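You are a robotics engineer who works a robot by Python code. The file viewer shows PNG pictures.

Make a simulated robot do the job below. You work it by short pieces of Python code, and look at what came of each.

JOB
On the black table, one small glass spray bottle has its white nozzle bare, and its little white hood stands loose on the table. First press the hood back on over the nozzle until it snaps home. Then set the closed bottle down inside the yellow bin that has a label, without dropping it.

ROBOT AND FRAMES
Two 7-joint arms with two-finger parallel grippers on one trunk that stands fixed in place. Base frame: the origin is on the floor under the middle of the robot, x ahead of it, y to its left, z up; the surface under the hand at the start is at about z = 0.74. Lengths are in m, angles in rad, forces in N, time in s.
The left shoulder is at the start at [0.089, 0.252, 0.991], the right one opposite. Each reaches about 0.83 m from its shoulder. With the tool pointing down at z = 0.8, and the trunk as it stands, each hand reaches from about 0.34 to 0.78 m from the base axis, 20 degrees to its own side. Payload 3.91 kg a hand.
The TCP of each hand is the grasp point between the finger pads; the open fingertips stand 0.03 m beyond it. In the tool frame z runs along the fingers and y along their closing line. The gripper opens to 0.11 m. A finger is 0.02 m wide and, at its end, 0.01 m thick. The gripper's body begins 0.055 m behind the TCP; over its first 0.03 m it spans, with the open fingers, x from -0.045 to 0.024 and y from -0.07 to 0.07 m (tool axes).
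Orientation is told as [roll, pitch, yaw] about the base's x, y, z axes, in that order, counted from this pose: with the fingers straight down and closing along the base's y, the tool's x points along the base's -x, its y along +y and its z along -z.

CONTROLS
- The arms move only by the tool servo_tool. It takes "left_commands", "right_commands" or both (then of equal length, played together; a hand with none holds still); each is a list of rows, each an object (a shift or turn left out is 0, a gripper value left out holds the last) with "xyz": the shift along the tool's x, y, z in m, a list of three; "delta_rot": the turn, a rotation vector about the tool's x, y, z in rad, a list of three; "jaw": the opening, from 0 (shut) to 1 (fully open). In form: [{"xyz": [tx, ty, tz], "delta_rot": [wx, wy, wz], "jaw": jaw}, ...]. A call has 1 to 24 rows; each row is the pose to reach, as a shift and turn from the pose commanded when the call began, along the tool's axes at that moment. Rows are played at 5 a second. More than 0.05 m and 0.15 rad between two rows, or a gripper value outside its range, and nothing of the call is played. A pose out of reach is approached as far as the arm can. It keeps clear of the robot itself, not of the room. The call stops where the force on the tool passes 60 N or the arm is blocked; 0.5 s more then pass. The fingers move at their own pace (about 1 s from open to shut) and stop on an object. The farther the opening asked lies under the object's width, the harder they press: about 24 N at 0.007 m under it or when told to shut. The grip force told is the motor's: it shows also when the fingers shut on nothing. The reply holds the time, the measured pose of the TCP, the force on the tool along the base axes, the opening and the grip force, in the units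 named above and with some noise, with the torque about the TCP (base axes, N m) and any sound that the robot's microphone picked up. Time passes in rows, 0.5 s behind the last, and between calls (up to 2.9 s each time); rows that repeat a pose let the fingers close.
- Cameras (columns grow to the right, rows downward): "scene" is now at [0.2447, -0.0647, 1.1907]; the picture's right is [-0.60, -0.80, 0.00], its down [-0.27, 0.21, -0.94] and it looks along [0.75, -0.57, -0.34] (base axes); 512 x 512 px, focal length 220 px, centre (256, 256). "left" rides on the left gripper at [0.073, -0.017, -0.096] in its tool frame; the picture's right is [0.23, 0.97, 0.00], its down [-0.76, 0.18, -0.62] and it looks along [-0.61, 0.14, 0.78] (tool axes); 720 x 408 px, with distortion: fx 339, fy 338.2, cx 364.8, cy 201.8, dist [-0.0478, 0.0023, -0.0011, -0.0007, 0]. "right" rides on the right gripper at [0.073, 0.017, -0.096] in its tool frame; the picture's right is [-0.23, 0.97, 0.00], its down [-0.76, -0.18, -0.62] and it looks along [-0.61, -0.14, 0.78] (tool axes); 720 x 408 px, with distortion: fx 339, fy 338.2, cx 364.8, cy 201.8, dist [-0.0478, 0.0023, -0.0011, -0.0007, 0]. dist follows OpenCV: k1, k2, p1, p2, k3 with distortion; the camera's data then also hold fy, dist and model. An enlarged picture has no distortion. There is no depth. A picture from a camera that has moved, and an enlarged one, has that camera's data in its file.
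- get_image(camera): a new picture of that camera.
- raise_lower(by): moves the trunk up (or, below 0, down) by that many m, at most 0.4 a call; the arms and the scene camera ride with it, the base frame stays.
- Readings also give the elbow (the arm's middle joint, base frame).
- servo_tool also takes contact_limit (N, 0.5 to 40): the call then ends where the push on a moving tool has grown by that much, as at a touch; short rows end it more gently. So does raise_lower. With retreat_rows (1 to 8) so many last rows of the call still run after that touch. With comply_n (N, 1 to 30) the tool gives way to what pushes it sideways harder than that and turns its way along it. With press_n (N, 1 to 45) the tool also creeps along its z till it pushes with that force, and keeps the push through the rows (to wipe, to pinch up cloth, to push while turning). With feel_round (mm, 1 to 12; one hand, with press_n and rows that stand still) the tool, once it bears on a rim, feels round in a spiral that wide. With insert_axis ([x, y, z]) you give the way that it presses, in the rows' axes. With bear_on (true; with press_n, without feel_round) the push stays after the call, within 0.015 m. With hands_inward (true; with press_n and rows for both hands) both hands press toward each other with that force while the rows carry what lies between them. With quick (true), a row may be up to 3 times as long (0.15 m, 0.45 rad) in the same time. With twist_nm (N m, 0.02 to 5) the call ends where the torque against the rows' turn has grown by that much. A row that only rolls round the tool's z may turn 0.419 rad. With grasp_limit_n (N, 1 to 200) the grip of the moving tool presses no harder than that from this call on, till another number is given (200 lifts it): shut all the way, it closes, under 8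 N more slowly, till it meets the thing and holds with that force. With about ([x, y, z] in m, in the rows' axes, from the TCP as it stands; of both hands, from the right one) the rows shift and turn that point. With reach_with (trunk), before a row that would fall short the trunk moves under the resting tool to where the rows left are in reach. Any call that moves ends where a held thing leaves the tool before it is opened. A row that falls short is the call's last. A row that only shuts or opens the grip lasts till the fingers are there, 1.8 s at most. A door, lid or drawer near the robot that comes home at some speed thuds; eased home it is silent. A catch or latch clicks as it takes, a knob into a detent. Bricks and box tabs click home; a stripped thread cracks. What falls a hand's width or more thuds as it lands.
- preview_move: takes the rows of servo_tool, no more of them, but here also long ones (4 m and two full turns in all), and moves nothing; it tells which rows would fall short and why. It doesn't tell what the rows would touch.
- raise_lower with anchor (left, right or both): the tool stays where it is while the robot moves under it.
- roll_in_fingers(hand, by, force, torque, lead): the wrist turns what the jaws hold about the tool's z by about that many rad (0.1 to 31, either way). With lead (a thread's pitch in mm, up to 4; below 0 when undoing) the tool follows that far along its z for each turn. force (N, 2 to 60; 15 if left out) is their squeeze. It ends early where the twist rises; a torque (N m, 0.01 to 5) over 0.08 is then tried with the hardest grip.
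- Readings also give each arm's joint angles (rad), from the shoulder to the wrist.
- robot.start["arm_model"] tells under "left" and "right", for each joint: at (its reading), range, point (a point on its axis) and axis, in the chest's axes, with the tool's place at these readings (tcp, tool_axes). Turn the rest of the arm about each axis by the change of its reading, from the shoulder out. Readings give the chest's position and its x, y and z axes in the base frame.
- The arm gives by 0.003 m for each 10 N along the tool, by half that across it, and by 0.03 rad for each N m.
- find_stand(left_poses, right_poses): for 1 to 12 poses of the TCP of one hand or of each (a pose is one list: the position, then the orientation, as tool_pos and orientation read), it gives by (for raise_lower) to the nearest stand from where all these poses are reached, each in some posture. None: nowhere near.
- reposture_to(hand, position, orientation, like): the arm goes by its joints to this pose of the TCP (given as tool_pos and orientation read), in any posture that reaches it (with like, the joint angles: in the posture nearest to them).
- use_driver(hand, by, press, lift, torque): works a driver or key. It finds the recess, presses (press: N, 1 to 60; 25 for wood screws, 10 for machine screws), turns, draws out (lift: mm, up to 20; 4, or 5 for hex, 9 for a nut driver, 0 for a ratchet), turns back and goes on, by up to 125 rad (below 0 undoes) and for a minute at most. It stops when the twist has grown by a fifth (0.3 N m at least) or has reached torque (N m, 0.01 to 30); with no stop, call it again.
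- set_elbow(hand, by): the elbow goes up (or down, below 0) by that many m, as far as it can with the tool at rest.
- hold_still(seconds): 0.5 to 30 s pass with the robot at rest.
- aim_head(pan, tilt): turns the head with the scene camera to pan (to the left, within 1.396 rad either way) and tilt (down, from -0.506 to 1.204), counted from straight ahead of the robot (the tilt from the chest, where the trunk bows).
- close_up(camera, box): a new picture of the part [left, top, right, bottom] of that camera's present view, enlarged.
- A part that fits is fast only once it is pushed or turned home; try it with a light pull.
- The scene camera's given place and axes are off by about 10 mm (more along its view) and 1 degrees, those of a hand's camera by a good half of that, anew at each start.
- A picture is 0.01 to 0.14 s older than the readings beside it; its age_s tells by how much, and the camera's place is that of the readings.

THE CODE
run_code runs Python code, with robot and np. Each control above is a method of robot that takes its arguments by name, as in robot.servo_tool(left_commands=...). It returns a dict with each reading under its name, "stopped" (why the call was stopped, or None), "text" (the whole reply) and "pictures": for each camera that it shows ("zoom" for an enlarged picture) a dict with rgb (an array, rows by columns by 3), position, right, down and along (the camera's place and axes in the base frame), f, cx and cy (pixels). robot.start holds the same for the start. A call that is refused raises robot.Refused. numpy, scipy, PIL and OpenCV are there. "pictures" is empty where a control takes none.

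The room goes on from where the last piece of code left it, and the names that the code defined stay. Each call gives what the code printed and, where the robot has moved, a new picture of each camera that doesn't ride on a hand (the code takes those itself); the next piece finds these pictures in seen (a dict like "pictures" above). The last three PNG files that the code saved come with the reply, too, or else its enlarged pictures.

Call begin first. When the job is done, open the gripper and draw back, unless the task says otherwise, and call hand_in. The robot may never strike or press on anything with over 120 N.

Request:
begin()

```text
The code runs in /workdir/runs/start0.
t: 0.0
left_tool_pos: [0.4282, -0.0538, 1.1332]
left_orientation: [0.001, -0.001, 0.001]
left_ft_force: [1.0, -0.5, -0.3]
left_wrist_torque: [-0.02, -0.03, -0.03]
left_grip_width: 0.1103
left_gripper_force: 0.0
left_joint angles: [2.782, -0.038, -1.26, 1.183, 2.049, -2.011, 1.422]
left_elbow: [0.3593, 0.2108, 1.1812]
right_tool_pos: [0.3549, -0.4816, 1.123]
right_orientation: [0.0, -0.001, 0.001]
right_ft_force: [-0.2, -0.9, -0.4]
right_wrist_torque: [-0.03, -0.02, -0.01]
right_grip_width: 0.1099
right_gripper_force: 0.0
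right_joint angles: [0.803, 2.086, 0.374, 1.663, 2.192, -2.007, 0.29]
right_elbow: [0.0864, -0.5372, 1.1656]
trunk travel left (down, up): [-0.25, 0.264]
chest position: [0.0723, -0.0003, 1.0029]
chest axes: [[0.8068, 0.0, -0.5908], [0.0, 1.0, 0.0], [0.5908, 0.0, 0.8068]]
head pan, tilt: [-0.648, 0.351]
at 0 s; pictures: scene
```

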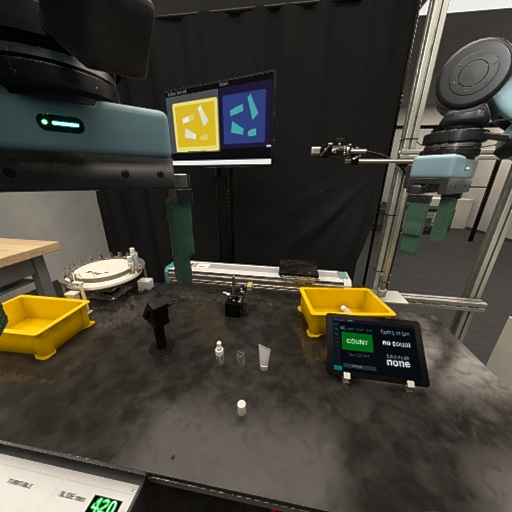

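```python
from PIL import Image
import cv2
print(robot.start.keys())
for k,v in robot.start.items():
    if k not in('pictures','text'): print(k,v)
p=robot.start['pictures']['scene']
print({k:v for k,v in p.items() if k!='rgb'})
z=robot.close_up(camera='scene',box=[195,325,290,420])
z=robot.close_up(camera='scene',box=[280,260,440,420])
z=robot.close_up(camera='scene',box=[0,240,160,400])
```

```text
dict_keys(['stopped', 'text', 't', 'left_tool_pos', 'left_orientation', 'left_ft_force', 'left_wrist_torque', 'left_grip_width', 'left_gripper_force', 'left_joint angles', 'left_elbow', 'right_tool_pos', 'right_orientation', 'right_ft_force', 'right_wrist_torque', 'right_grip_width', 'right_gripper_force', 'right_joint angles', 'right_elbow', 'trunk travel left (down, up)', 'chest position', 'chest axes', 'head pan, tilt', 'pictures', 'arm_model'])
stopped None
t 0.0
left_tool_pos [0.4282, -0.0538, 1.1332]
left_orientation [0.001, -0.001, 0.001]
left_ft_force [1.0, -0.5, -0.3]
left_wrist_torque [-0.02, -0.03, -0.03]
left_grip_width 0.1103
left_gripper_force 0.0
left_joint angles [2.782, -0.038, -1.26, 1.183, 2.049, -2.011, 1.422]
left_elbow [0.3593, 0.2108, 1.1812]
right_tool_pos [0.3549, -0.4816, 1.123]
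right_orientation [0.0, -0.001, 0.001]
right_ft_force [-0.2, -0.9, -0.4]
right_wrist_torque [-0.03, -0.02, -0.01]
right_grip_width 0.1099
right_gripper_force 0.0
right_joint angles [0.803, 2.086, 0.374, 1.663, 2.192, -2.007, 0.29]
right_elbow [0.0864, -0.5372, 1.1656]
trunk travel left (down, up) [-0.25, 0.264]
chest position [0.0723, -0.0003, 1.0029]
chest axes [[0.8068, 0.0, -0.5908], [0.0, 1.0, 0.0], [0.5908, 0.0, 0.8068]]
head pan, tilt [-0.648, 0.351]
arm_model {'left': {'at': [2.78205, -0.0391, -1.26083, 1.18246, 2.04971, -2.0101, 1.42279], 'range': [[-1.15192, 2.96706], [-0.40143, 2.56563], [-2.56563, 2.56563], [0.03491, 2.51327], [-2.86234, 2.86234], [-2.00713, 2.00713], [-3.00197, 3.00197]], 'point': [[0.02, 0.182, 0.0], [0.02, 0.252, 0.0], [0.0551, 0.2481, 0.0934], [0.128, 0.2105, 0.3135], [0.1271, 0.1322, 0.38], [0.0971, -0.0549, 0.468], [0.1296, -0.0549, 0.4237]], 'axis': [[0.0, -1.0, 0.0], [-0.9361, 0.0, 0.3518], [-0.3515, 0.039, -0.9354], [0.8873, -0.3048, -0.3461], [0.1433, 0.8955, -0.4213], [-0.7979, -0.1473, -0.5845], [-0.5909, -0.0008, 0.8068]], 'slides': [False, False, False, False, False, False, False], 'tcp': [0.2094, -0.0548, 0.3147], 'tool_axes': [[-0.8068, 0.0002, -0.5909], [-0.0003, 1.0, 0.0008], [0.5909, 0.0008, -0.8068]]}, 'right': {'at': [0.80215, 2.08602, 0.3728, 1.66382, 2.19126, -2.00713, 0.29007], 'range': [[-1.15192, 2.96706], [-0.40143, 2.56563], [-2.56563, 2.56563], [0.03491, 2.51327], [-2.86234, 2.86234], [-2.00713, 2.00713], [-3.00197, 3.00197]], 'point': [[0.02, -0.182, 0.0], [0.02, -0.252, 0.0], [-0.0154, -0.3389, 0.0342], [-0.0853, -0.5362, 0.1407], [-0.0504, -0.5362, 0.2373], [0.0437, -0.482, 0.4158], [0.0763, -0.482, 0.3714]], 'axis': [[0.0, -1.0, 0.0], [-0.6951, 0.0, -0.7189], [-0.3542, -0.8702, 0.3425], [-0.8358, 0.4589, 0.3015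], [0.4506, 0.2595, 0.8542], [0.2307, -0.9582, 0.1693], [0.5912, -0.0002, -0.8065]], 'slides': [False, False, False, False, False, False, False], 'tcp': [0.1561, -0.482, 0.2625], 'tool_axes': [[-0.8065, -0.0002, -0.5912], [0.0, 1.0, -0.0003], [0.5912, -0.0002, -0.8065]]}}
{'position': array([ 0.2447, -0.0647,  1.1907]), 'right': array([-0.6036, -0.7973,  0.    ]), 'down': array([-0.2734,  0.207 , -0.9394]), 'along': array([ 0.7489, -0.567 , -0.3429]), 'f': 219.9, 'cx': 256.0, 'cy': 256.0, 'age_s': 0.083}
at 0 s; pictures: 002_zoom.png, 003_zoom.png, 004_zoom.png
```

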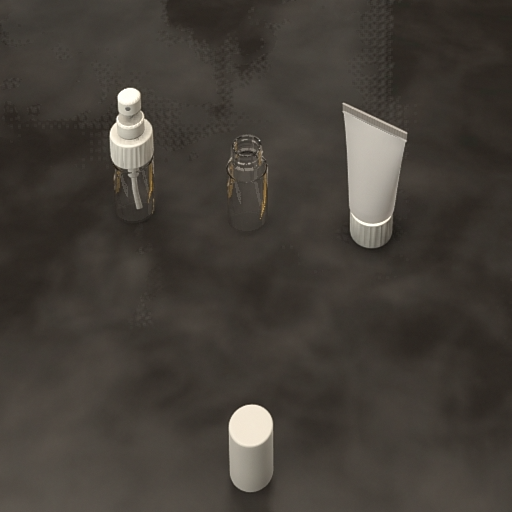

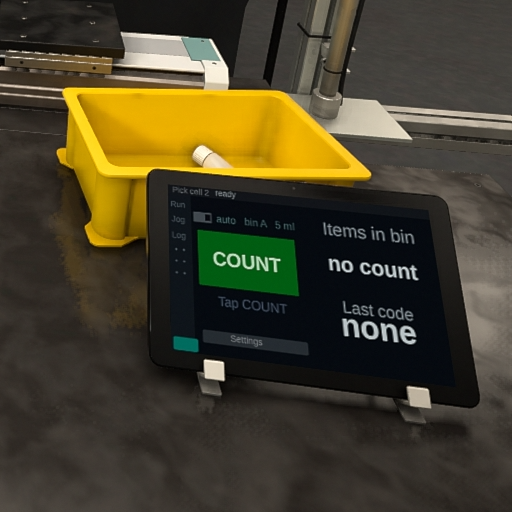

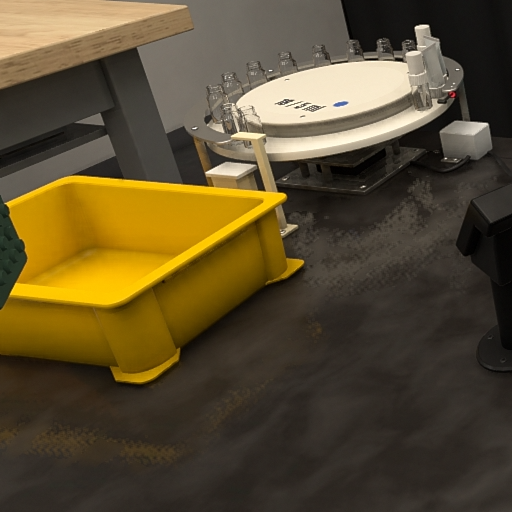

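```python
from scipy.spatial.transform import Rotation as Rot
def ray(p,u,v):
    if 'dist' in p and p['dist'] is not None:
        K=np.array([[p['f'],0,p['cx']],[0,p.get('fy',p['f']),p['cy']],[0,0,1]])
        x,y=cv2.undistortPoints(np.array([[[u,v]]],float),K,np.array(p['dist'],float))[0,0]
    else:
        x=(u-p['cx'])/p['f'];y=(v-p['cy'])/p['f']
    d=np.array(p['along'])+x*np.array(p['right'])+y*np.array(p['down'])
    return np.array(p['position']),d/np.linalg.norm(d)
def onz(p,u,v,z=0.74):
    o,d=ray(p,u,v); return o+d*(z-o[2])/d[2]
def proj(p,X):
    X=np.array(X,float)-np.array(p['position'])
    c=np.array([X@p['right'],X@p['down'],X@p['along']])
    if 'dist' in p and p['dist'] is not None:
        K=np.array([[p['f'],0,p['cx']],[0,p.get('fy',p['f']),p['cy']],[0,0,1]])
        return cv2.projectPoints(c[None],np.zeros(3),np.zeros(3),K,np.array(p['dist'],float))[0][0,0]
    return np.array([p['cx']+p['f']*c[0]/c[2],p['cy']+p['f']*c[1]/c[2]])
def tri(obs):
    A=np.zeros((3,3));b=np.zeros(3)
    for p,u,v in obs:
        o,d=ray(p,u,v);M=np.eye(3)-np.outer(d,d);A+=M;b+=M@o
    X=np.linalg.solve(A,b)
    return X,[np.round(proj(p,X)-[u,v],1) for p,u,v in obs]
def save(p,name,s=1):
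    im=Image.fromarray(np.array(p['rgb']).astype(np.uint8))
    if s!=1: im=im.resize((int(im.width*s),int(im.height*s)),Image.LANCZOS)
    im.save(name)
np.set_printoptions(precision=4,suppress=True)
s0=robot.start['pictures']['scene']
for n,(u,v) in dict(bottle=(220,364),vial=(241,366),tube=(264,368),hood=(241.5,413),binR1=(307,335),binL=(45,357),tab=(346,382),tab2=(410,390),scanner=(161,349),black=(235,314)).items():
    print(n,onz(s0,u,v))
a=robot.get_image(camera='left')['pictures']['left'];save(a,'l.png')
b=robot.get_image(camera='right')['pictures']['right'];save(b,'r.png')
print({k:v for k,v in a.items() if k!='rgb'})
```

```text
bottle [ 0.6445 -0.2523  0.74  ]
vial [ 0.607  -0.2915  0.74  ]
tube [ 0.5672 -0.3339  0.74  ]
hood [ 0.5086 -0.2277  0.74  ]
binR1 [ 0.583  -0.5135  0.74  ]
binL [0.9446 0.1059 0.74  ]
tab [ 0.4213 -0.4609  0.74  ]
tab2 [ 0.3233 -0.5567  0.74  ]
scanner [ 0.7891 -0.1469  0.74  ]
black [ 0.8051 -0.3976  0.74  ]
{'position': array([ 0.3561, -0.0727,  1.2287]), 'right': array([-0.2288,  0.9735,  0.0013]), 'down': array([0.7613, 0.1782, 0.6234]), 'along': array([ 0.6067,  0.1437, -0.7819]), 'f': 339.0, 'cx': 364.8, 'cy': 201.8, 'fy': 338.2, 'dist': array([-0.0478,  0.0023, -0.0011, -0.0007,  0.    ]), 'model': 'radial', 'age_s': 0.106}
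at 0 s; pictures: l.png, r.png
```

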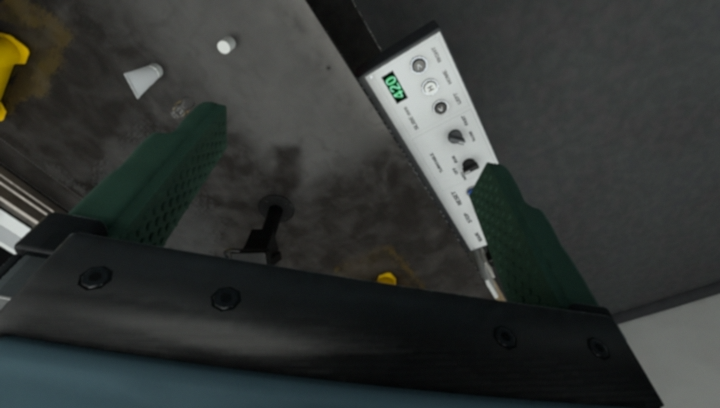

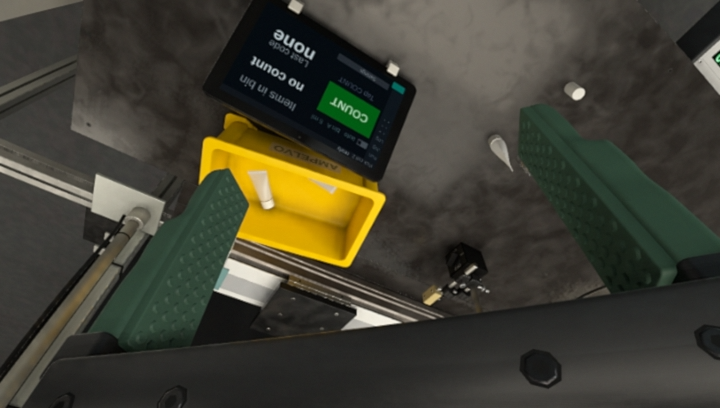

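```python
z1=robot.close_up(camera='right',box=[190,100,400,280])['pictures']['zoom'];save(z1,'a.png')
r=robot.aim_head(pan=0.1,tilt=0.5)
s1=robot.get_image(camera='scene')['pictures']['scene'];save(s1,'b.png',2)
print(r['text'])
```

```text
t: 1.5
left_tool_pos: [0.4282, -0.0538, 1.1332]
left_orientation: [0.001, -0.001, 0.001]
left_ft_force: [0.6, 0.1, 0.1]
left_wrist_torque: [0.02, -0.01, -0.03]
left_grip_width: 0.1103
left_gripper_force: 0.1
left_joint angles: [2.782, -0.038, -1.26, 1.183, 2.049, -2.011, 1.422]
left_elbow: [0.3593, 0.2108, 1.1812]
right_tool_pos: [0.3549, -0.4816, 1.123]
right_orientation: [0.0, -0.001, 0.001]
right_ft_force: [0.0, 1.0, 0.9]
right_wrist_torque: [0.0, 0.02, 0.02]
right_grip_width: 0.1099
right_gripper_force: 0.1
right_joint angles: [0.803, 2.086, 0.374, 1.663, 2.192, -2.007, 0.29]
right_elbow: [0.0864, -0.5372, 1.1656]
trunk travel left (down, up): [-0.25, 0.264]
chest position: [0.0723, -0.0003, 1.0029]
chest axes: [[0.8068, 0.0, -0.5908], [0.0, 1.0, 0.0], [0.5908, 0.0, 0.8068]]
head pan, tilt: [0.098, 0.499]
at 2 s; pictures: scene, a.png, b.png
```

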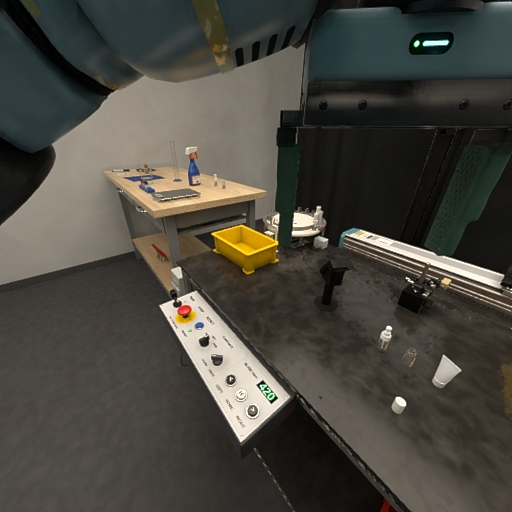

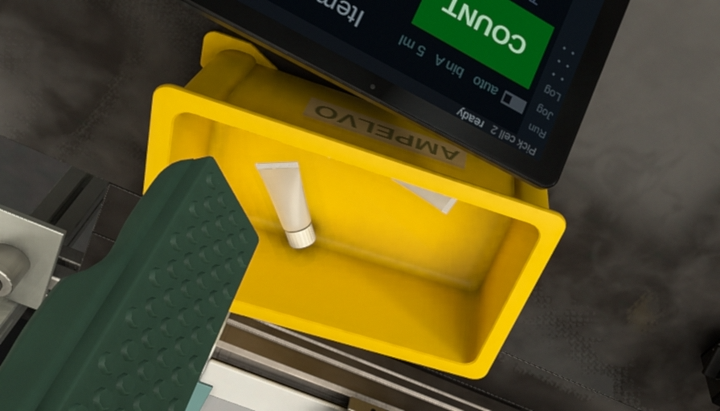

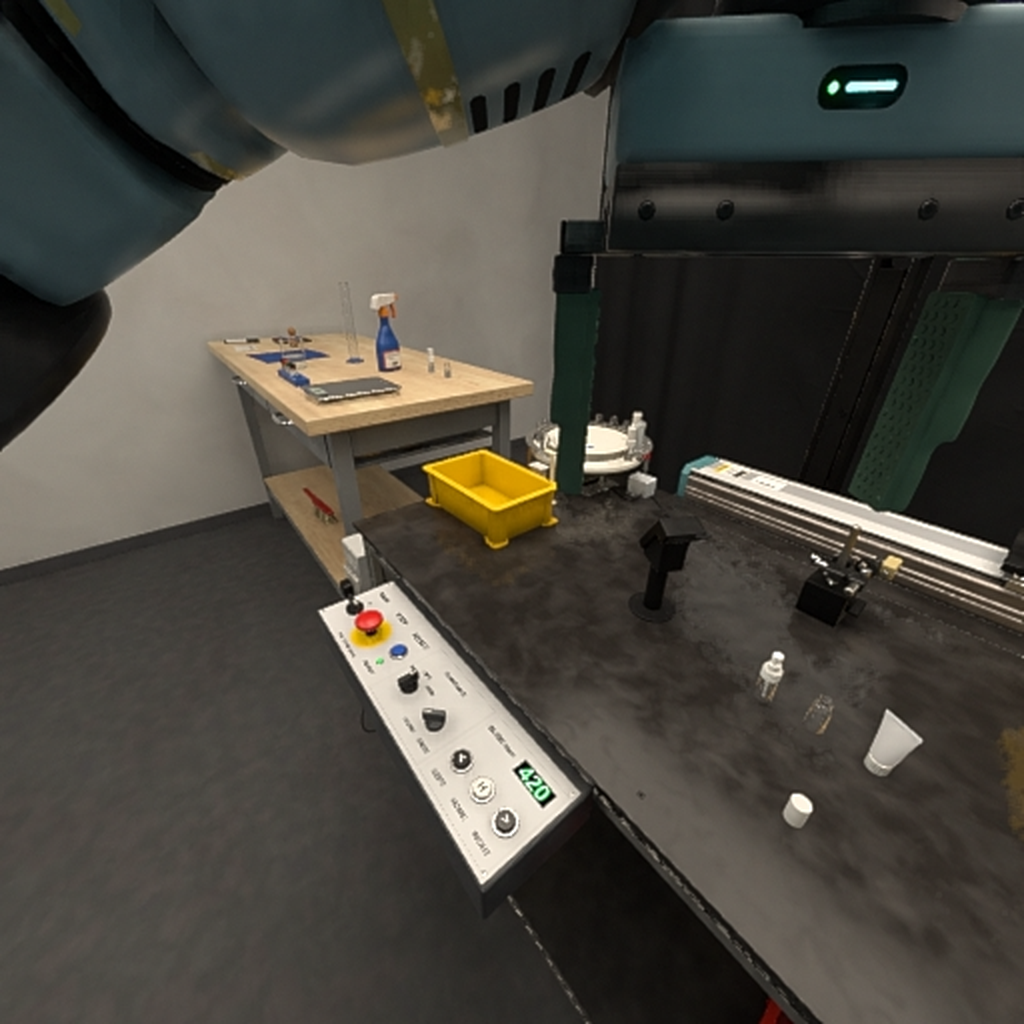

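```python
z=robot.close_up(camera='scene',box=[200,205,290,295])['pictures']['zoom'];save(z,'a.png')
zs1=robot.close_up(camera='scene',box=[365,320,465,420])['pictures']['zoom'];save(zs1,'b.png',2)
print({k:v for k,v in zs1.items() if k!='rgb'})
zl=robot.close_up(camera='left',box=[110,10,290,130])['pictures']['zoom'];save(zl,'c.png')
print({k:v for k,v in zl.items() if k!='rgb'})
```

```text
{'position': array([0.2629, 0.0102, 1.1748]), 'right': array([ 0.098 , -0.9952,  0.    ]), 'down': array([-0.477 , -0.047 , -0.8777]), 'along': array([ 0.8734,  0.086 , -0.4793]), 'f': 1125.7, 'cx': -558.1, 'cy': -327.7, 'age_s': 0.082}
{'position': array([ 0.3561, -0.0727,  1.2287]), 'right': array([-0.2288,  0.9735,  0.0014]), 'down': array([0.7613, 0.1781, 0.6234]), 'along': array([ 0.6067,  0.1437, -0.7819]), 'f': 1089.3, 'cx': 907.2, 'cy': 643.3, 'age_s': 0.105}
at 2 s; pictures: a.png, b.png, c.png
```

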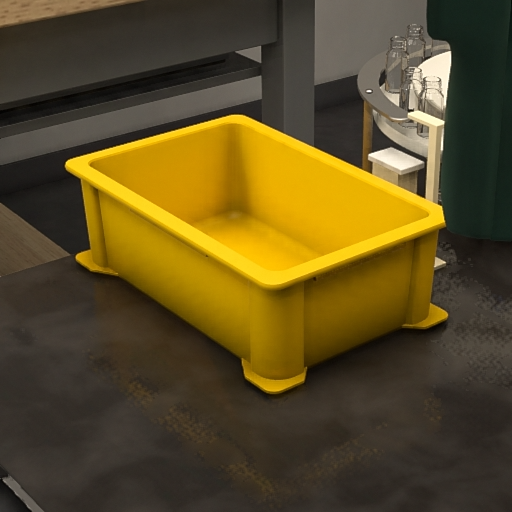

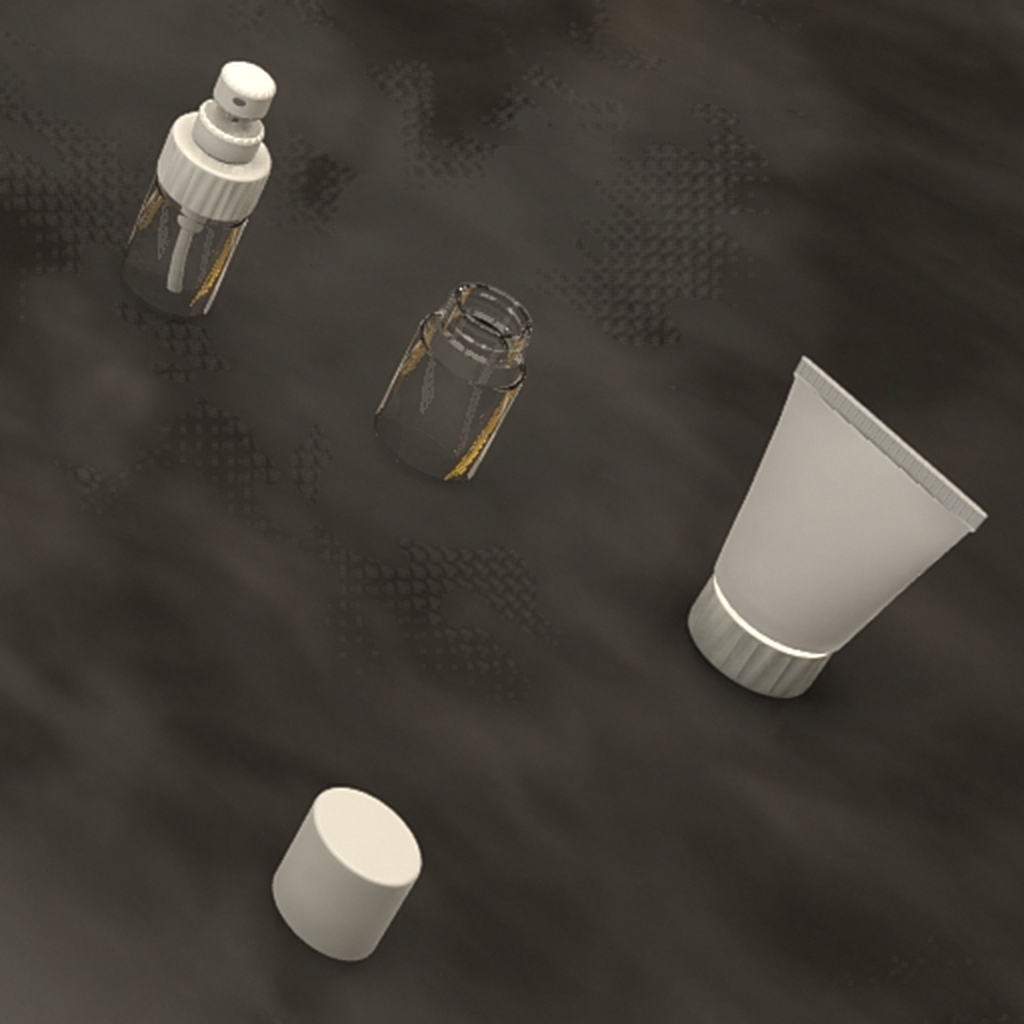

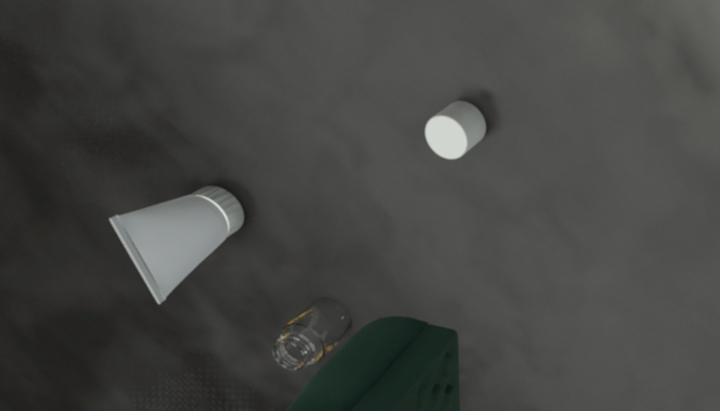

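```python
zr=robot.close_up(camera='right',box=[470,60,610,180])['pictures']['zoom'];save(zr,'c.png')
X,e=tri([(zs1,367.5/2,836/2),(zl,446,137),(b,579,93.5),(s0,195+251/512*95,325+426/512*95)]);print(X,e)
print(onz(zs1,245/2,78/2,0.80),onz(zs1,245/2,78/2,0.79),onz(zs1,168/2,282/2,0.74))
for n,(u,v) in dict(a=(152,88),b=(567,215),c=(485,381)).items(): print(n,onz(z1,u,v,0.82))
for n,(u,v) in dict(a=(370,177),b=(280,91),c=(63,89)).items(): print(n,onz(s0,280+u*160/512,260+v*160/512,0.82))
```

```text
[ 0.5022 -0.2202  0.7767] [array([  6.9, -16.5]), array([ 1.4, -3.2]), array([-1.4, -3.1]), array([-1.9,  0.8])]
[ 0.6436 -0.2499  0.8   ] [ 0.6538 -0.2568  0.79  ] [ 0.639  -0.2478  0.74  ]
a [ 0.4368 -0.7188  0.82  ]
b [ 0.5829 -0.5014  0.82  ]
c [ 0.7303 -0.5961  0.82  ]
a [ 0.4262 -0.6972  0.82  ]
b [ 0.5546 -0.789   0.82  ]
c [ 0.7011 -0.6031  0.82  ]
at 2 s; pictures: c.png
```

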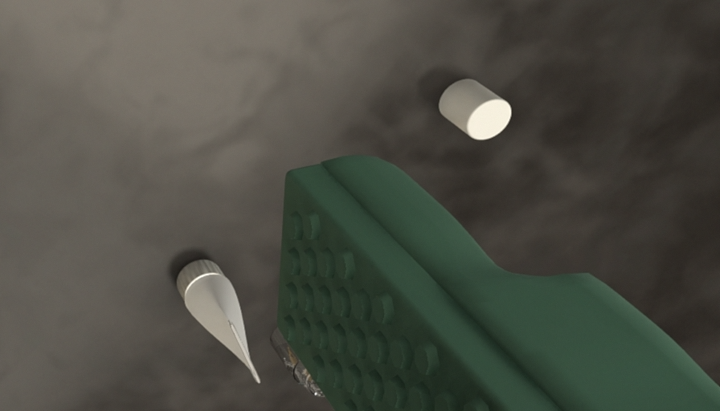

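```python
R0=np.diag([-1.,1,-1])
def Rof(rpy): return Rot.from_euler('xyz',rpy).as_matrix()@R0
def rpyof(R): return Rot.from_matrix(R@R0).as_euler('xyz')
ST=dict(robot.start)
def upd(r):
    for k,v in r.items():
        if k not in('pictures',): ST[k]=v
    return r
upd(r)
def pose(h): return np.array(ST[h+'_tool_pos'],float),Rof(ST[h+'_orientation'])
def brief(r,h):
    print('t',r.get('t'),'stop',r['stopped'],h,r[h+'_tool_pos'],r[h+'_orientation'],'F',r[h+'_ft_force'],'T',r[h+'_wrist_torque'],'w',r[h+'_grip_width'],'gf',r[h+'_gripper_force'],'elb',r[h+'_elbow'])
    for l in r['text'].split('\n'):
        if not l.startswith(('left_','right_','t:','trunk','chest','head')): print('   >>',l)
def rows_to(h,pos,rpy=None,jaw=None,step=0.03,rstep=0.1,n=None):
    p,R=pose(h)
    d=R.T@(np.array(pos)-p)
    w=np.zeros(3) if rpy is None else Rot.from_matrix(R.T@Rof(rpy)).as_rotvec()
    if n is None: n=max(1,int(np.ceil(max(np.linalg.norm(d)/step,np.linalg.norm(w)/rstep))))
    rows=[]
    for i in range(1,n+1):
        row=dict(xyz=(d*i/n).tolist(),delta_rot=(w*i/n).tolist())
        if jaw is not None: row['jaw']=jaw
        rows.append(row)
    return rows
def go(h,pos,rpy=None,jaw=None,step=0.03,rstep=0.1,quiet=False,**kw):
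    for it in range(6):
        rows=rows_to(h,pos,rpy,jaw,step,rstep)
        last=len(rows)<=24
        r=upd(robot.servo_tool(**{h+'_commands':rows[:24]},**kw))
        if last or r['stopped']: break
    if not quiet or r['stopped']: brief(r,h)
    return r
def prev(h,pos,rpy=None):
    rows=rows_to(h,pos,rpy,n=8)
    print(robot.preview_move(**{h+'_commands':rows})['text'])
def img(c): return robot.get_image(camera=c)['pictures'][c]
def zoom(c,box): return robot.close_up(camera=c,box=[int(x) for x in box])['pictures']['zoom']
prev('left',[0.45,0.15,1.08],[0,0,0])
prev('right',[0.48,-0.25,0.98],[0,0,0])
for yaw in (-0.6,0,0.6,1.0):
    print(yaw,robot.find_stand(right_poses=[[0.505,-0.222,0.776,0,0,yaw],[0.64,-0.25,0.80,0,0,yaw],[0.64,-0.25,0.9,0,0,yaw]])['text'])
for yaw in (-0.6,0,-1.2,1.0):
    print(yaw,robot.find_stand(right_poses=[[0.57,-0.645,0.79,0,0,yaw],[0.57,-0.645,0.95,0,0,yaw]])['text'])
```

```text
every row is in reach
every row is in reach
-0.6 by: -0.1
0 by: -0.1
0.6 by: -0.1
1.0 by: -0.1
-0.6 by: None
0 by: None
-1.2 by: None
1.0 by: None
at 2 s; pictures: scene
```

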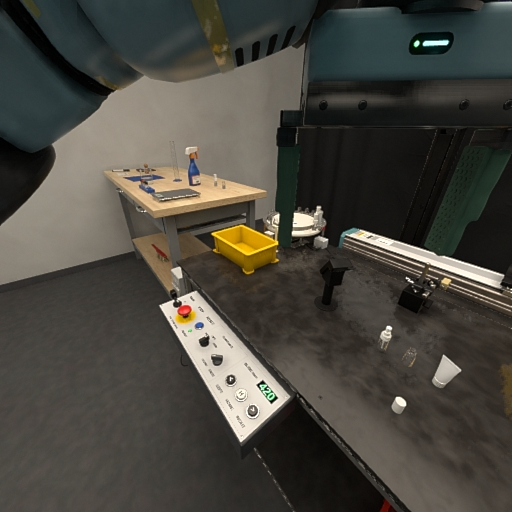

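```python
def rpy_lean(az,lean,spin=0):
    # tool z leans outward (toward azimuth az) by lean; camera toward the robot; spin about world z of the closing line
    R=Rot.from_rotvec(np.array([np.sin(az),-np.cos(az),0])*lean).as_matrix()@Rof([0,0,az+spin])
    return rpyof(R)
print(Rof(rpy_lean(-0.7,0.5)))
for P in ([0.57,-0.645],[0.585,-0.59],[0.55,-0.62],[0.52,-0.67]):
  for lean in (0,0.2,0.4,0.6):
    o=list(rpy_lean(-0.7,lean))
    print(P,lean,robot.find_stand(right_poses=[P+[0.79]+o])['text'],'|',robot.find_stand(right_poses=[P+[0.79]+o,P+[0.92]+o])['text'])
prev('right',[0.64,-0.25,0.80],[0,0,0])
prev('right',[0.505,-0.222,0.776],[0,0,0])
prev('right',[0.585,-0.59,0.79],[0,0,0])
```

```text
[[-0.6712  0.6442  0.3667]
 [ 0.5654  0.7648 -0.3089]
 [-0.4794  0.     -0.8776]]
[0.57, -0.645] 0 by: -0.1 | by: None
[0.57, -0.645] 0.2 by: -0.1 | by: 0.0
[0.57, -0.645] 0.4 by: -0.1 | by: 0.0
[0.57, -0.645] 0.6 by: 0.0 | by: 0.0
[0.585, -0.59] 0 by: -0.1 | by: None
[0.585, -0.59] 0.2 by: -0.1 | by: 0.0
[0.585, -0.59] 0.4 by: -0.1 | by: 0.0
[0.585, -0.59] 0.6 by: 0.0 | by: 0.0
[0.55, -0.62] 0 by: -0.1 | by: 0.0
[0.55, -0.62] 0.2 by: -0.1 | by: 0.0
[0.55, -0.62] 0.4 by: 0.0 | by: 0.0
[0.55, -0.62] 0.6 by: 0.0 | by: 0.0
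[0.52, -0.67] 0 by: -0.1 | by: None
[0.52, -0.67] 0.2 by: -0.1 | by: 0.0
[0.52, -0.67] 0.4 by: -0.1 | by: 0.0
[0.52, -0.67] 0.6 by: 0.0 | by: 0.0
every row is in reach
every row is in reach
every row is in reach
at 2 s; pictures: scene
```

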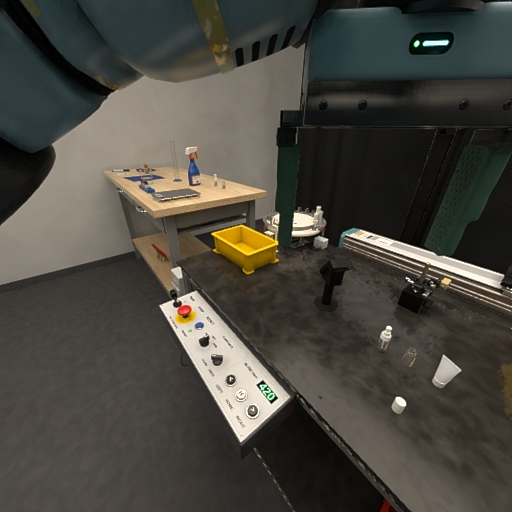

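```python
r=go('left',[0.45,0.15,1.10],[0,0,0])
r=upd(robot.aim_head(pan=-0.5,tilt=0.7))
r=go('right',[0.46,-0.27,1.05],[0,0,0])
r=go('right',[0.50,-0.235,0.93],[0,0,0])
V=[]
p=img('right');V.append((p,pose('right')));save(p,'a.png',1.5)
```

```text
t 3.4 stop None left [0.4476, 0.1474, 1.1005] [0.001, -0.001, -0.001] F [-0.2, 0.8, 0.0] T [-0.01, 0.01, 0.0] w 0.1103 gf 0.1 elb [0.3502, 0.3991, 1.1438]
   >> left joints allow a turn about the tool's z of: [4.189, -1.745]
t 7.0 stop None right [0.4604, -0.2688, 1.0491] [-0.002, -0.001, 0.001] F [-0.3, -0.4, 0.2] T [-0.05, 0.03, 0.02] w 0.1099 gf 0.0 elb [0.2162, -0.4602, 1.2188]
   >> right joints allow a turn about the tool's z of: [2.443, -4.014]
t 8.5 stop None right [0.4984, -0.2379, 0.9311] [0.0, -0.001, 0.001] F [0.6, -0.1, 0.1] T [-0.01, 0.04, 0.01] w 0.1099 gf 0.0 elb [0.282, -0.4515, 1.1766]
   >> right joints allow a turn about the tool's z of: [2.269, -4.014]
at 8 s; pictures: scene, a.png
```

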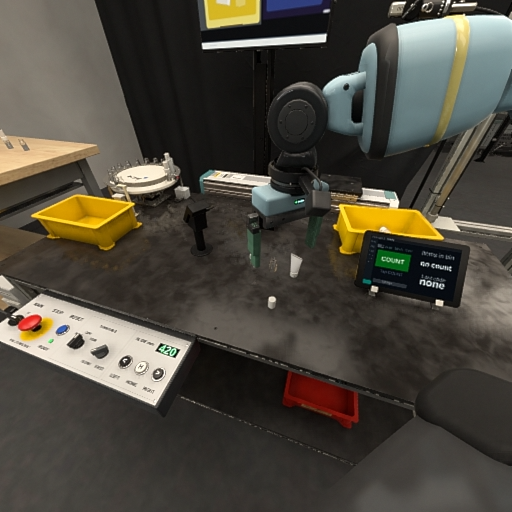

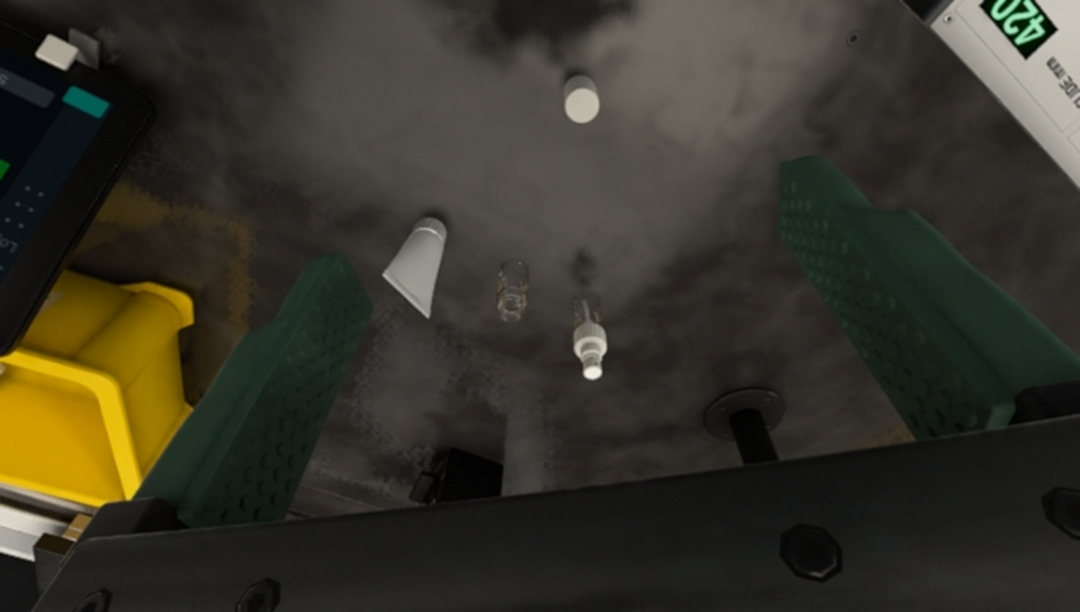

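```python
H=np.array([0.505,-0.222,0.765]);N=np.array([0.64,-0.25,0.80])
def zoom_at(c,p,X,hw=60):
    u,v=proj(p,X)
    if c=='scene': W,Hh=512,512;hh=hw
    else: W,Hh=720,408;hh=hw*408/720
    u=np.clip(u,hw,W-hw);v=np.clip(v,hh,Hh-hh)
    return zoom(c,[u-hw,v-hh,u+hw,v+hh])
VW=[]
def view(h='right'):
    rr=upd(robot.hold_still(seconds=0.5))
    p=img(h)
    d=dict(full=p,pose=pose(h),H=zoom_at(h,p,H-[0,0,0.01]),N=zoom_at(h,p,N-[0,0,0.02],80))
    VW.append(d);return d
view()
for P,o in (([0.52,-0.235,0.87],[0,0,0]),([0.52,-0.20,0.89],[0,0,-0.7]),([0.52,-0.25,0.89],[0,0,0.6]),([0.56,-0.22,0.92],[0,0.35,0.2])):
    r=go('right',P,o)
    if r['stopped']:break
    view()
def sheet(ims,name,cols=2):
    h=max(i.shape[0] for i in ims);w=max(i.shape[1] for i in ims)
    rows=-(-len(ims)//cols)
    S=np.zeros((h*rows,w*cols,3),np.uint8)
    for k,i in enumerate(ims):
        S[(k//cols)*h:(k//cols)*h+i.shape[0],(k%cols)*w:(k%cols)*w+i.shape[1]]=i
    Image.fromarray(S).save(name)
sheet([np.array(d['H']['rgb']) for d in VW],'a.png')
sheet([np.array(d['N']['rgb']) for d in VW],'b.png')
```

```text
t 10.0 stop None right [0.5199, -0.2339, 0.8691] [-0.002, -0.001, 0.001] F [-0.5, -0.2, -0.4] T [0.01, -0.02, -0.01] w 0.1099 gf 0.1 elb [0.3141, -0.4458, 1.1413]
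   >> right joints allow a turn about the tool's z of: [2.094, -4.014]
t 12.5 stop None right [0.5211, -0.1992, 0.8906] [0.0, 0.003, -0.703] F [-0.9, 0.0, 0.7] T [0.01, -0.03, 0.01] w 0.1099 gf 0.1 elb [0.33, -0.4323, 1.1337]
   >> right joints allow a turn about the tool's z of: [1.396, -4.712]
t 16.1 stop None right [0.5214, -0.2511, 0.89] [0.005, 0.002, 0.605] F [-0.6, 0.2, -0.1] T [0.03, 0.0, 0.02] w 0.1099 gf 0.2 elb [0.3104, -0.4734, 1.1034]
   >> right joints allow a turn about the tool's z of: [2.793, -3.316]
t 18.4 stop None right [0.5521, -0.2223, 0.9171] [0.006, 0.302, 0.245] F [0.2, -0.4, -1.0] T [-0.01, 0.01, 0.01] w 0.1099 gf 0.0 elb [0.3785, -0.407, 1.0565]
   >> right hand out of reach, approached as far as the arm can: row 6 (row 6: joint 2 at its end (1 is at the shoulder); short by 0.007 m and 0.052 rad)
   >> right joints allow a turn about the tool's z of: [2.269, -3.491]
at 19 s; pictures: scene, a.png, b.png
```

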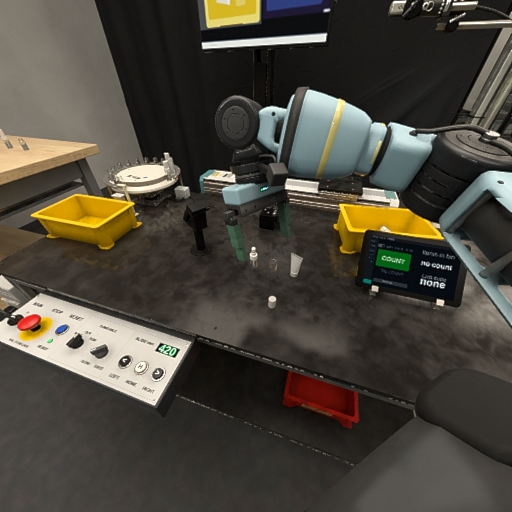

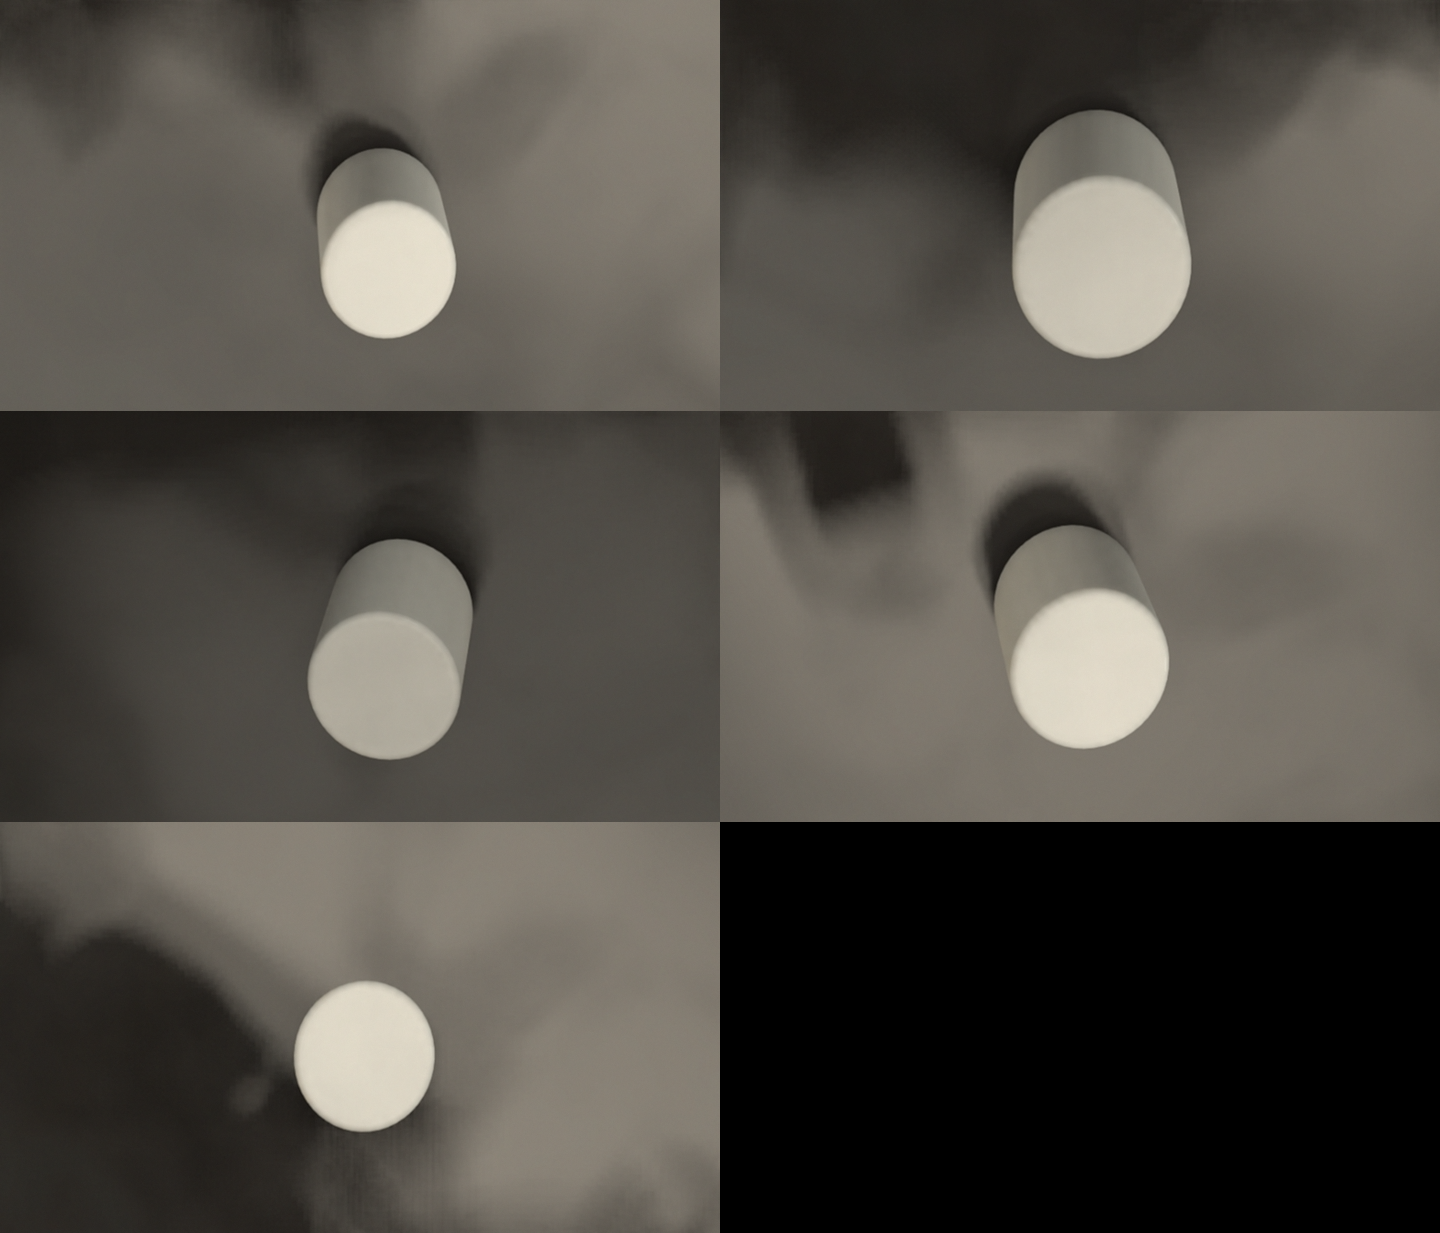

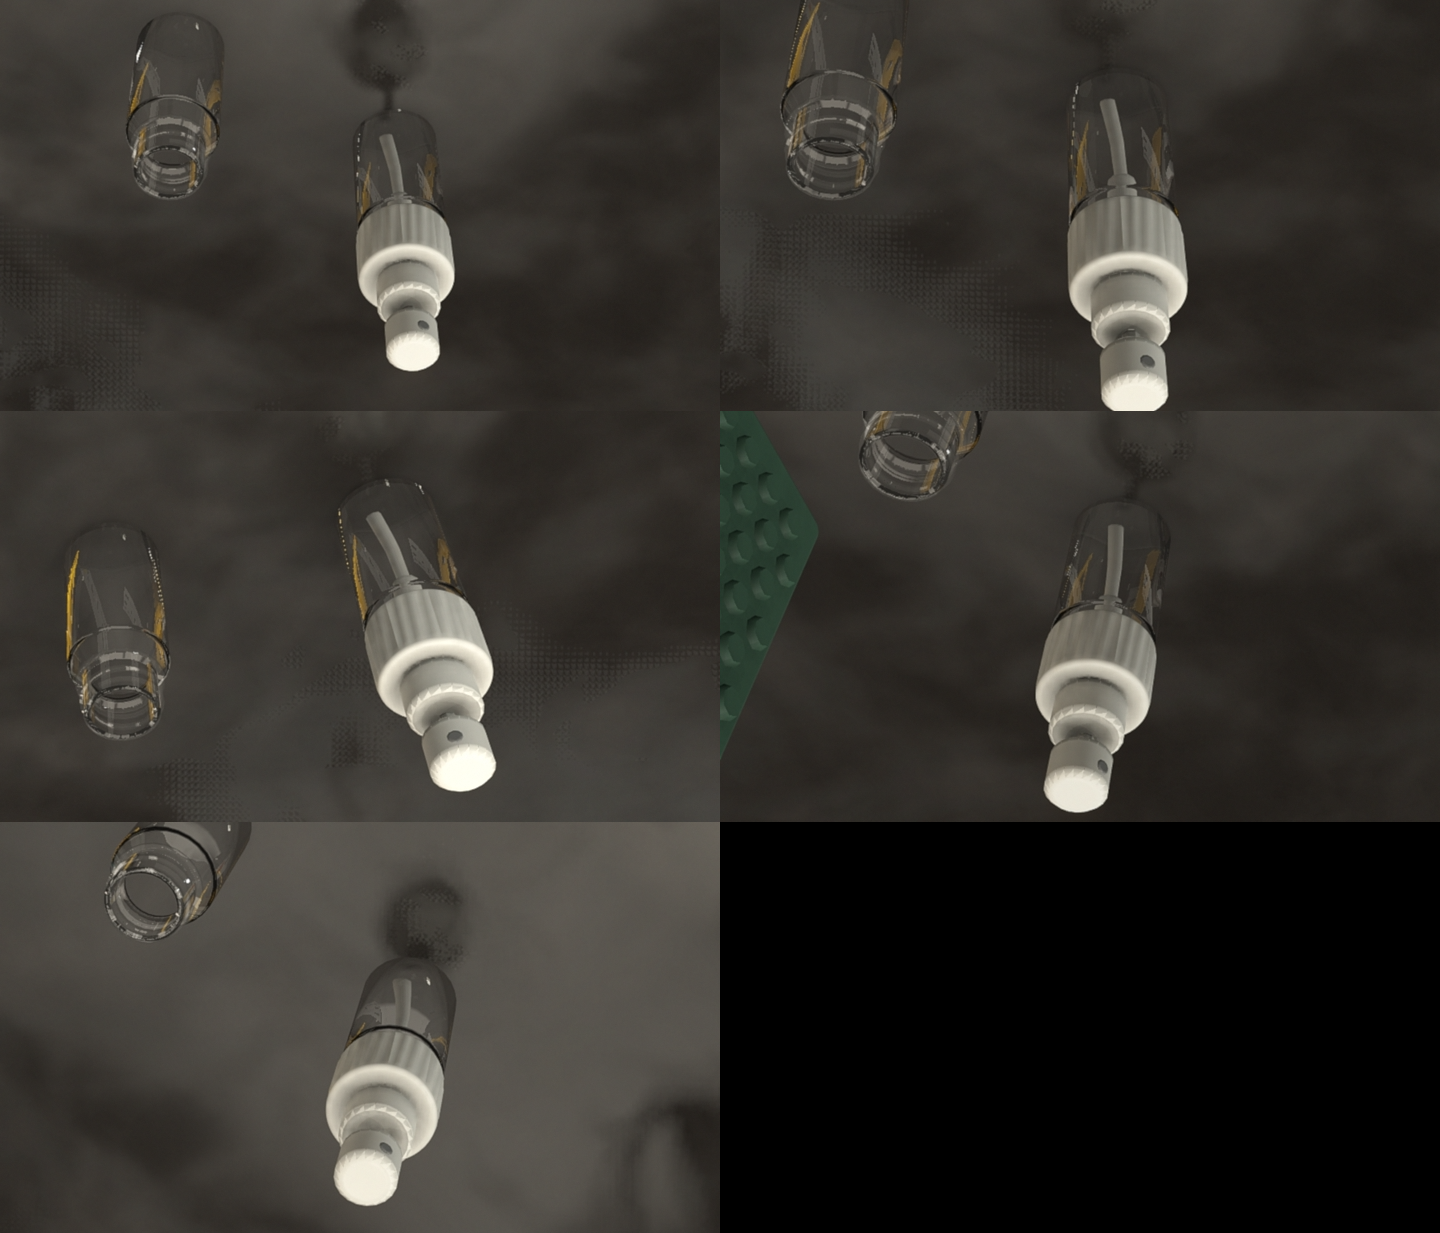

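```python
from scipy.optimize import least_squares
hp=[(388.5,269.5),(381.5,267),(384,274.5),(369.5,257.5),(364.5,234.5)]
npx=[(413,352),(415,394),(463,357),(356.5,379),(365.5,355.5)]
dot=[(423,325),(427.5,361),(454.5,325),(382.5,355),(386,326)]
def corr(p,c):
    # c: shift (camera axes) and rotation (camera axes)
    A=np.array([p['right'],p['down'],p['along']]).T
    U,_,Vt=np.linalg.svd(A);A=U@Vt
    B=A@Rot.from_rotvec(c[3:6]).as_matrix()
    q=dict(p);q['position']=np.array(p['position'])+A@c[:3];q['right'],q['down'],q['along']=B.T
    return q
def res(x):
    c=x[:6];out=[]
    for d,h,n,t in zip(VW,hp,npx,dot):
        out+=list(proj(corr(d['H'],c),x[6:9])-h)
        out+=list(proj(corr(d['N'],c),x[9:12])-n)
        out+=list(proj(corr(d['N'],c),x[12:15])-t)
    return np.r_[np.array(out)/2,c[:3]/0.005,c[3:]/0.01]
s=least_squares(res,np.r_[np.zeros(6),H,N,N],x_scale=0.001)
print(s.x,'\n',np.round(s.fun[:30]*2,1).reshape(5,6))
print(np.sqrt(np.diag(np.linalg.inv(s.jac.T@s.jac))))
CR=s.x[:6];H=s.x[6:9];N=s.x[9:12]
for d in VW:
    q=corr(d['H'],CR);dep=(H-q['position'])@q['along'];print(dep,q['f'],dep/q['f'])
    p,R=d['pose'];print(R.T@(d['full']['position']-p))
```

```text
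[ 0.0002  0.0018  0.0105  0.0227 -0.0119 -0.0027  0.5081 -0.224   0.7649
  0.6469 -0.2468  0.8073  0.6427 -0.2439  0.8047] 
 [[-5.6 -1.  -3.  -0.7 -2.9 -0.5]
 [-3.   1.7 -2.8  2.2 -2.8  2.4]
 [ 1.  -0.4  2.8 -1.3  2.8 -2. ]
 [ 2.5  0.2 -1.8  1.7 -1.4  1.9]
 [ 5.7  1.   4.2 -3.4  3.5 -3.5]]
[0.0008 0.001  0.0022 0.0035 0.0043 0.0073 0.0004 0.0004 0.0008 0.0009
 0.0009 0.001  0.0008 0.0009 0.001 ]
0.2464763423471495 1985.5 0.00012413817292729765
[ 0.0715  0.0194 -0.0956]
0.18649380490335632 1988.0 9.380976101778486e-05
[ 0.0734  0.0195 -0.0957]
0.21927123662524817 2003.3 0.00010945501753369349
[ 0.0735  0.0175 -0.0954]
0.2074009021756631 1980.6 0.00010471619821047315
[ 0.0719  0.0203 -0.0936]
0.2373977962738909 1985.5 0.00011956574982316338
[ 0.0732  0.0177 -0.0975]
at 19 s; pictures: none, as the robot has not moved
```

```python
for d in VW:
    p,R=d['pose']
    for k in ('full','H','N'):
        q=d[k];A=np.array([q['right'],q['down'],q['along']]).T
        print(k,R.T@(q['position']-p),Rot.from_matrix(R.T@A).as_rotvec(),q['f'],q['cx'],q['cy'])
p,R=VW[2]['pose'];q=VW[2]['full'];A0=R.T@np.array([q['right'],q['down'],q['along']]).T;t0=np.array([0.073,0.017,-0.096])
def fromtool(q,ps):
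    p,R=ps;q=dict(q);q['position']=p+R@t0;q['right'],q['down'],q['along']=(R@A0).T;return q
def res2(x):
    c=x[:6];out=[]
    for d,h,n,t in zip(VW,hp,npx,dot):
        out+=list(proj(corr(fromtool(d['H'],d['pose']),c),x[6:9])-h)
        out+=list(proj(corr(fromtool(d['N'],d['pose']),c),x[9:12])-n)
        out+=list(proj(corr(fromtool(d['N'],d['pose']),c),x[12:15])-t)
    return np.r_[np.array(out)/2,c[:3]/0.005,c[3:]/0.01]
s2=least_squares(res2,np.r_[np.zeros(6),H,N,N],x_scale=0.001)
print(s2.x,'\n',np.round(s2.fun[:30]*2,1).reshape(5,6))
```

```text
full [ 0.0715  0.0194 -0.0956] [-0.4766 -0.6034  1.7247] 339.0 364.8 201.8
H [ 0.0715  0.0194 -0.0956] [-0.4766 -0.6034  1.7247] 1985.5 250.8 1046.7
N [ 0.0715  0.0194 -0.0956] [-0.4766 -0.6034  1.7247] 1517.5 277.3 143.5
full [ 0.0734  0.0195 -0.0957] [-0.4755 -0.6019  1.7235] 339.0 364.8 201.8
H [ 0.0734  0.0195 -0.0957] [-0.4755 -0.6019  1.7235] 1988.0 298.7 1047.5
N [ 0.0734  0.0195 -0.0957] [-0.4755 -0.6019  1.7235] 1514.1 304.5 -14.4
full [ 0.0735  0.0175 -0.0954] [-0.479  -0.6021  1.7246] 339.0 364.8 201.8
H [ 0.0735  0.0175 -0.0954] [-0.479  -0.6021  1.7246] 2003.3 591.9 873.2
N [ 0.0735  0.0175 -0.0954] [-0.479  -0.6021  1.7246] 1504.1 3.4 105.0
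full [ 0.0719  0.0203 -0.0936] [-0.4795 -0.6035  1.7241] 339.0 364.8 201.8
H [ 0.0719  0.0203 -0.0936] [-0.4795 -0.6035  1.7241] 1980.6 96.8 991.6
N [ 0.0719  0.0203 -0.0936] [-0.4795 -0.6035  1.7241] 1512.4 616.0 104.8
full [ 0.0732  0.0177 -0.0975] [-0.4783 -0.603   1.7247] 339.0 364.8 201.8
H [ 0.0732  0.0177 -0.0975] [-0.4783 -0.603   1.7247] 1985.5 268.8 1034.7
N [ 0.0732  0.0177 -0.0975] [-0.4783 -0.603   1.7247] 1515.8 471.8 57.5
[ 0.0016 -0.0021  0.0089 -0.0024 -0.0112 -0.0127  0.5099 -0.2254  0.7653
  0.6485 -0.2465  0.8108  0.6443 -0.2437  0.8081] 
 [[-2.   2.8 -0.6 -0.5 -0.6 -0.1]
 [-1.8  0.9 -0.5 -0.1 -0.5  0.2]
 [ 3.3 -4.7  1.   0.2  1.2 -0.5]
 [ 6.2  0.8  7.8 -2.8  7.8 -2.6]
 [-7.6 -0.9 -6.7  4.1 -7.2  3.6]]
at 19 s; pictures: none, as the robot has not moved
```

```python
r=go('right',[0.53,-0.225,0.89],[0,0,0])
r=go('right',[0.5085,-0.2245,0.84],[0,0,0],jaw=0.0)
r=upd(robot.hold_still(seconds=1));brief(r,'right')
p=img('right');save(p,'a.png',1.5)
tp,R=pose('right');tip=tp+R@[0,0,0.03]
zt=zoom_at('right',p,tip,110)
def overlay(q,pts=(),circles=(),name=None,s=2):
    im=cv2.resize(np.ascontiguousarray(np.array(q['rgb']).astype(np.uint8)),None,fx=s,fy=s,interpolation=cv2.INTER_CUBIC)
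    for X in pts:
        u,v=(proj(q,X)+0.5)*s-0.5;cv2.drawMarker(im,(int(round(u)),int(round(v))),(255,0,0),cv2.MARKER_CROSS,12,1)
    for c in circles:
        X,rad=c[0],c[1];Rm=c[2] if len(c)>2 else np.eye(3)
        for a in np.linspace(0,2*np.pi,60):
            u,v=(proj(q,np.array(X)+Rm@[rad*np.cos(a),rad*np.sin(a),0])+0.5)*s-0.5
            cv2.circle(im,(int(round(u)),int(round(v))),1,(0,255,255),-1)
    if name: Image.fromarray(im).save(name)
    return im
overlay(corr(zt,CR),[tip,tip+R@[0.01,0,0],tip-R@[0.01,0,0],tp],[(H,0.00835),(H-[0,0,0.025],0.00835)],'b.png');
print(R.T@(p['position']-tp))
```

```text
t 20.2 stop None right [0.5308, -0.2231, 0.8895] [-0.003, 0.002, -0.002] F [-0.3, 0.1, 0.0] T [0.01, -0.01, -0.01] w 0.1099 gf 0.1 elb [0.3384, -0.4622, 1.0617]
   >> right joints allow a turn about the tool's z of: [2.094, -4.014]
t 21.2 stop None right [0.5058, -0.2272, 0.8406] [0.004, -0.003, -0.001] F [-0.2, -0.4, 0.1] T [0.06, 0.04, 0.0] w 0.0003 gf 16.9 elb [0.3297, -0.4787, 1.0451]
   >> right joints allow a turn about the tool's z of: [1.92, -4.014]
t 22.2 stop None right [0.506, -0.227, 0.8409] [0.004, -0.003, -0.001] F [0.4, 0.1, 0.6] T [0.0, -0.01, 0.01] w 0.0003 gf 17.0 elb [0.3297, -0.4787, 1.0451]
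[ 0.0719  0.02   -0.0956]
at 22 s; pictures: scene, a.png, b.png
```

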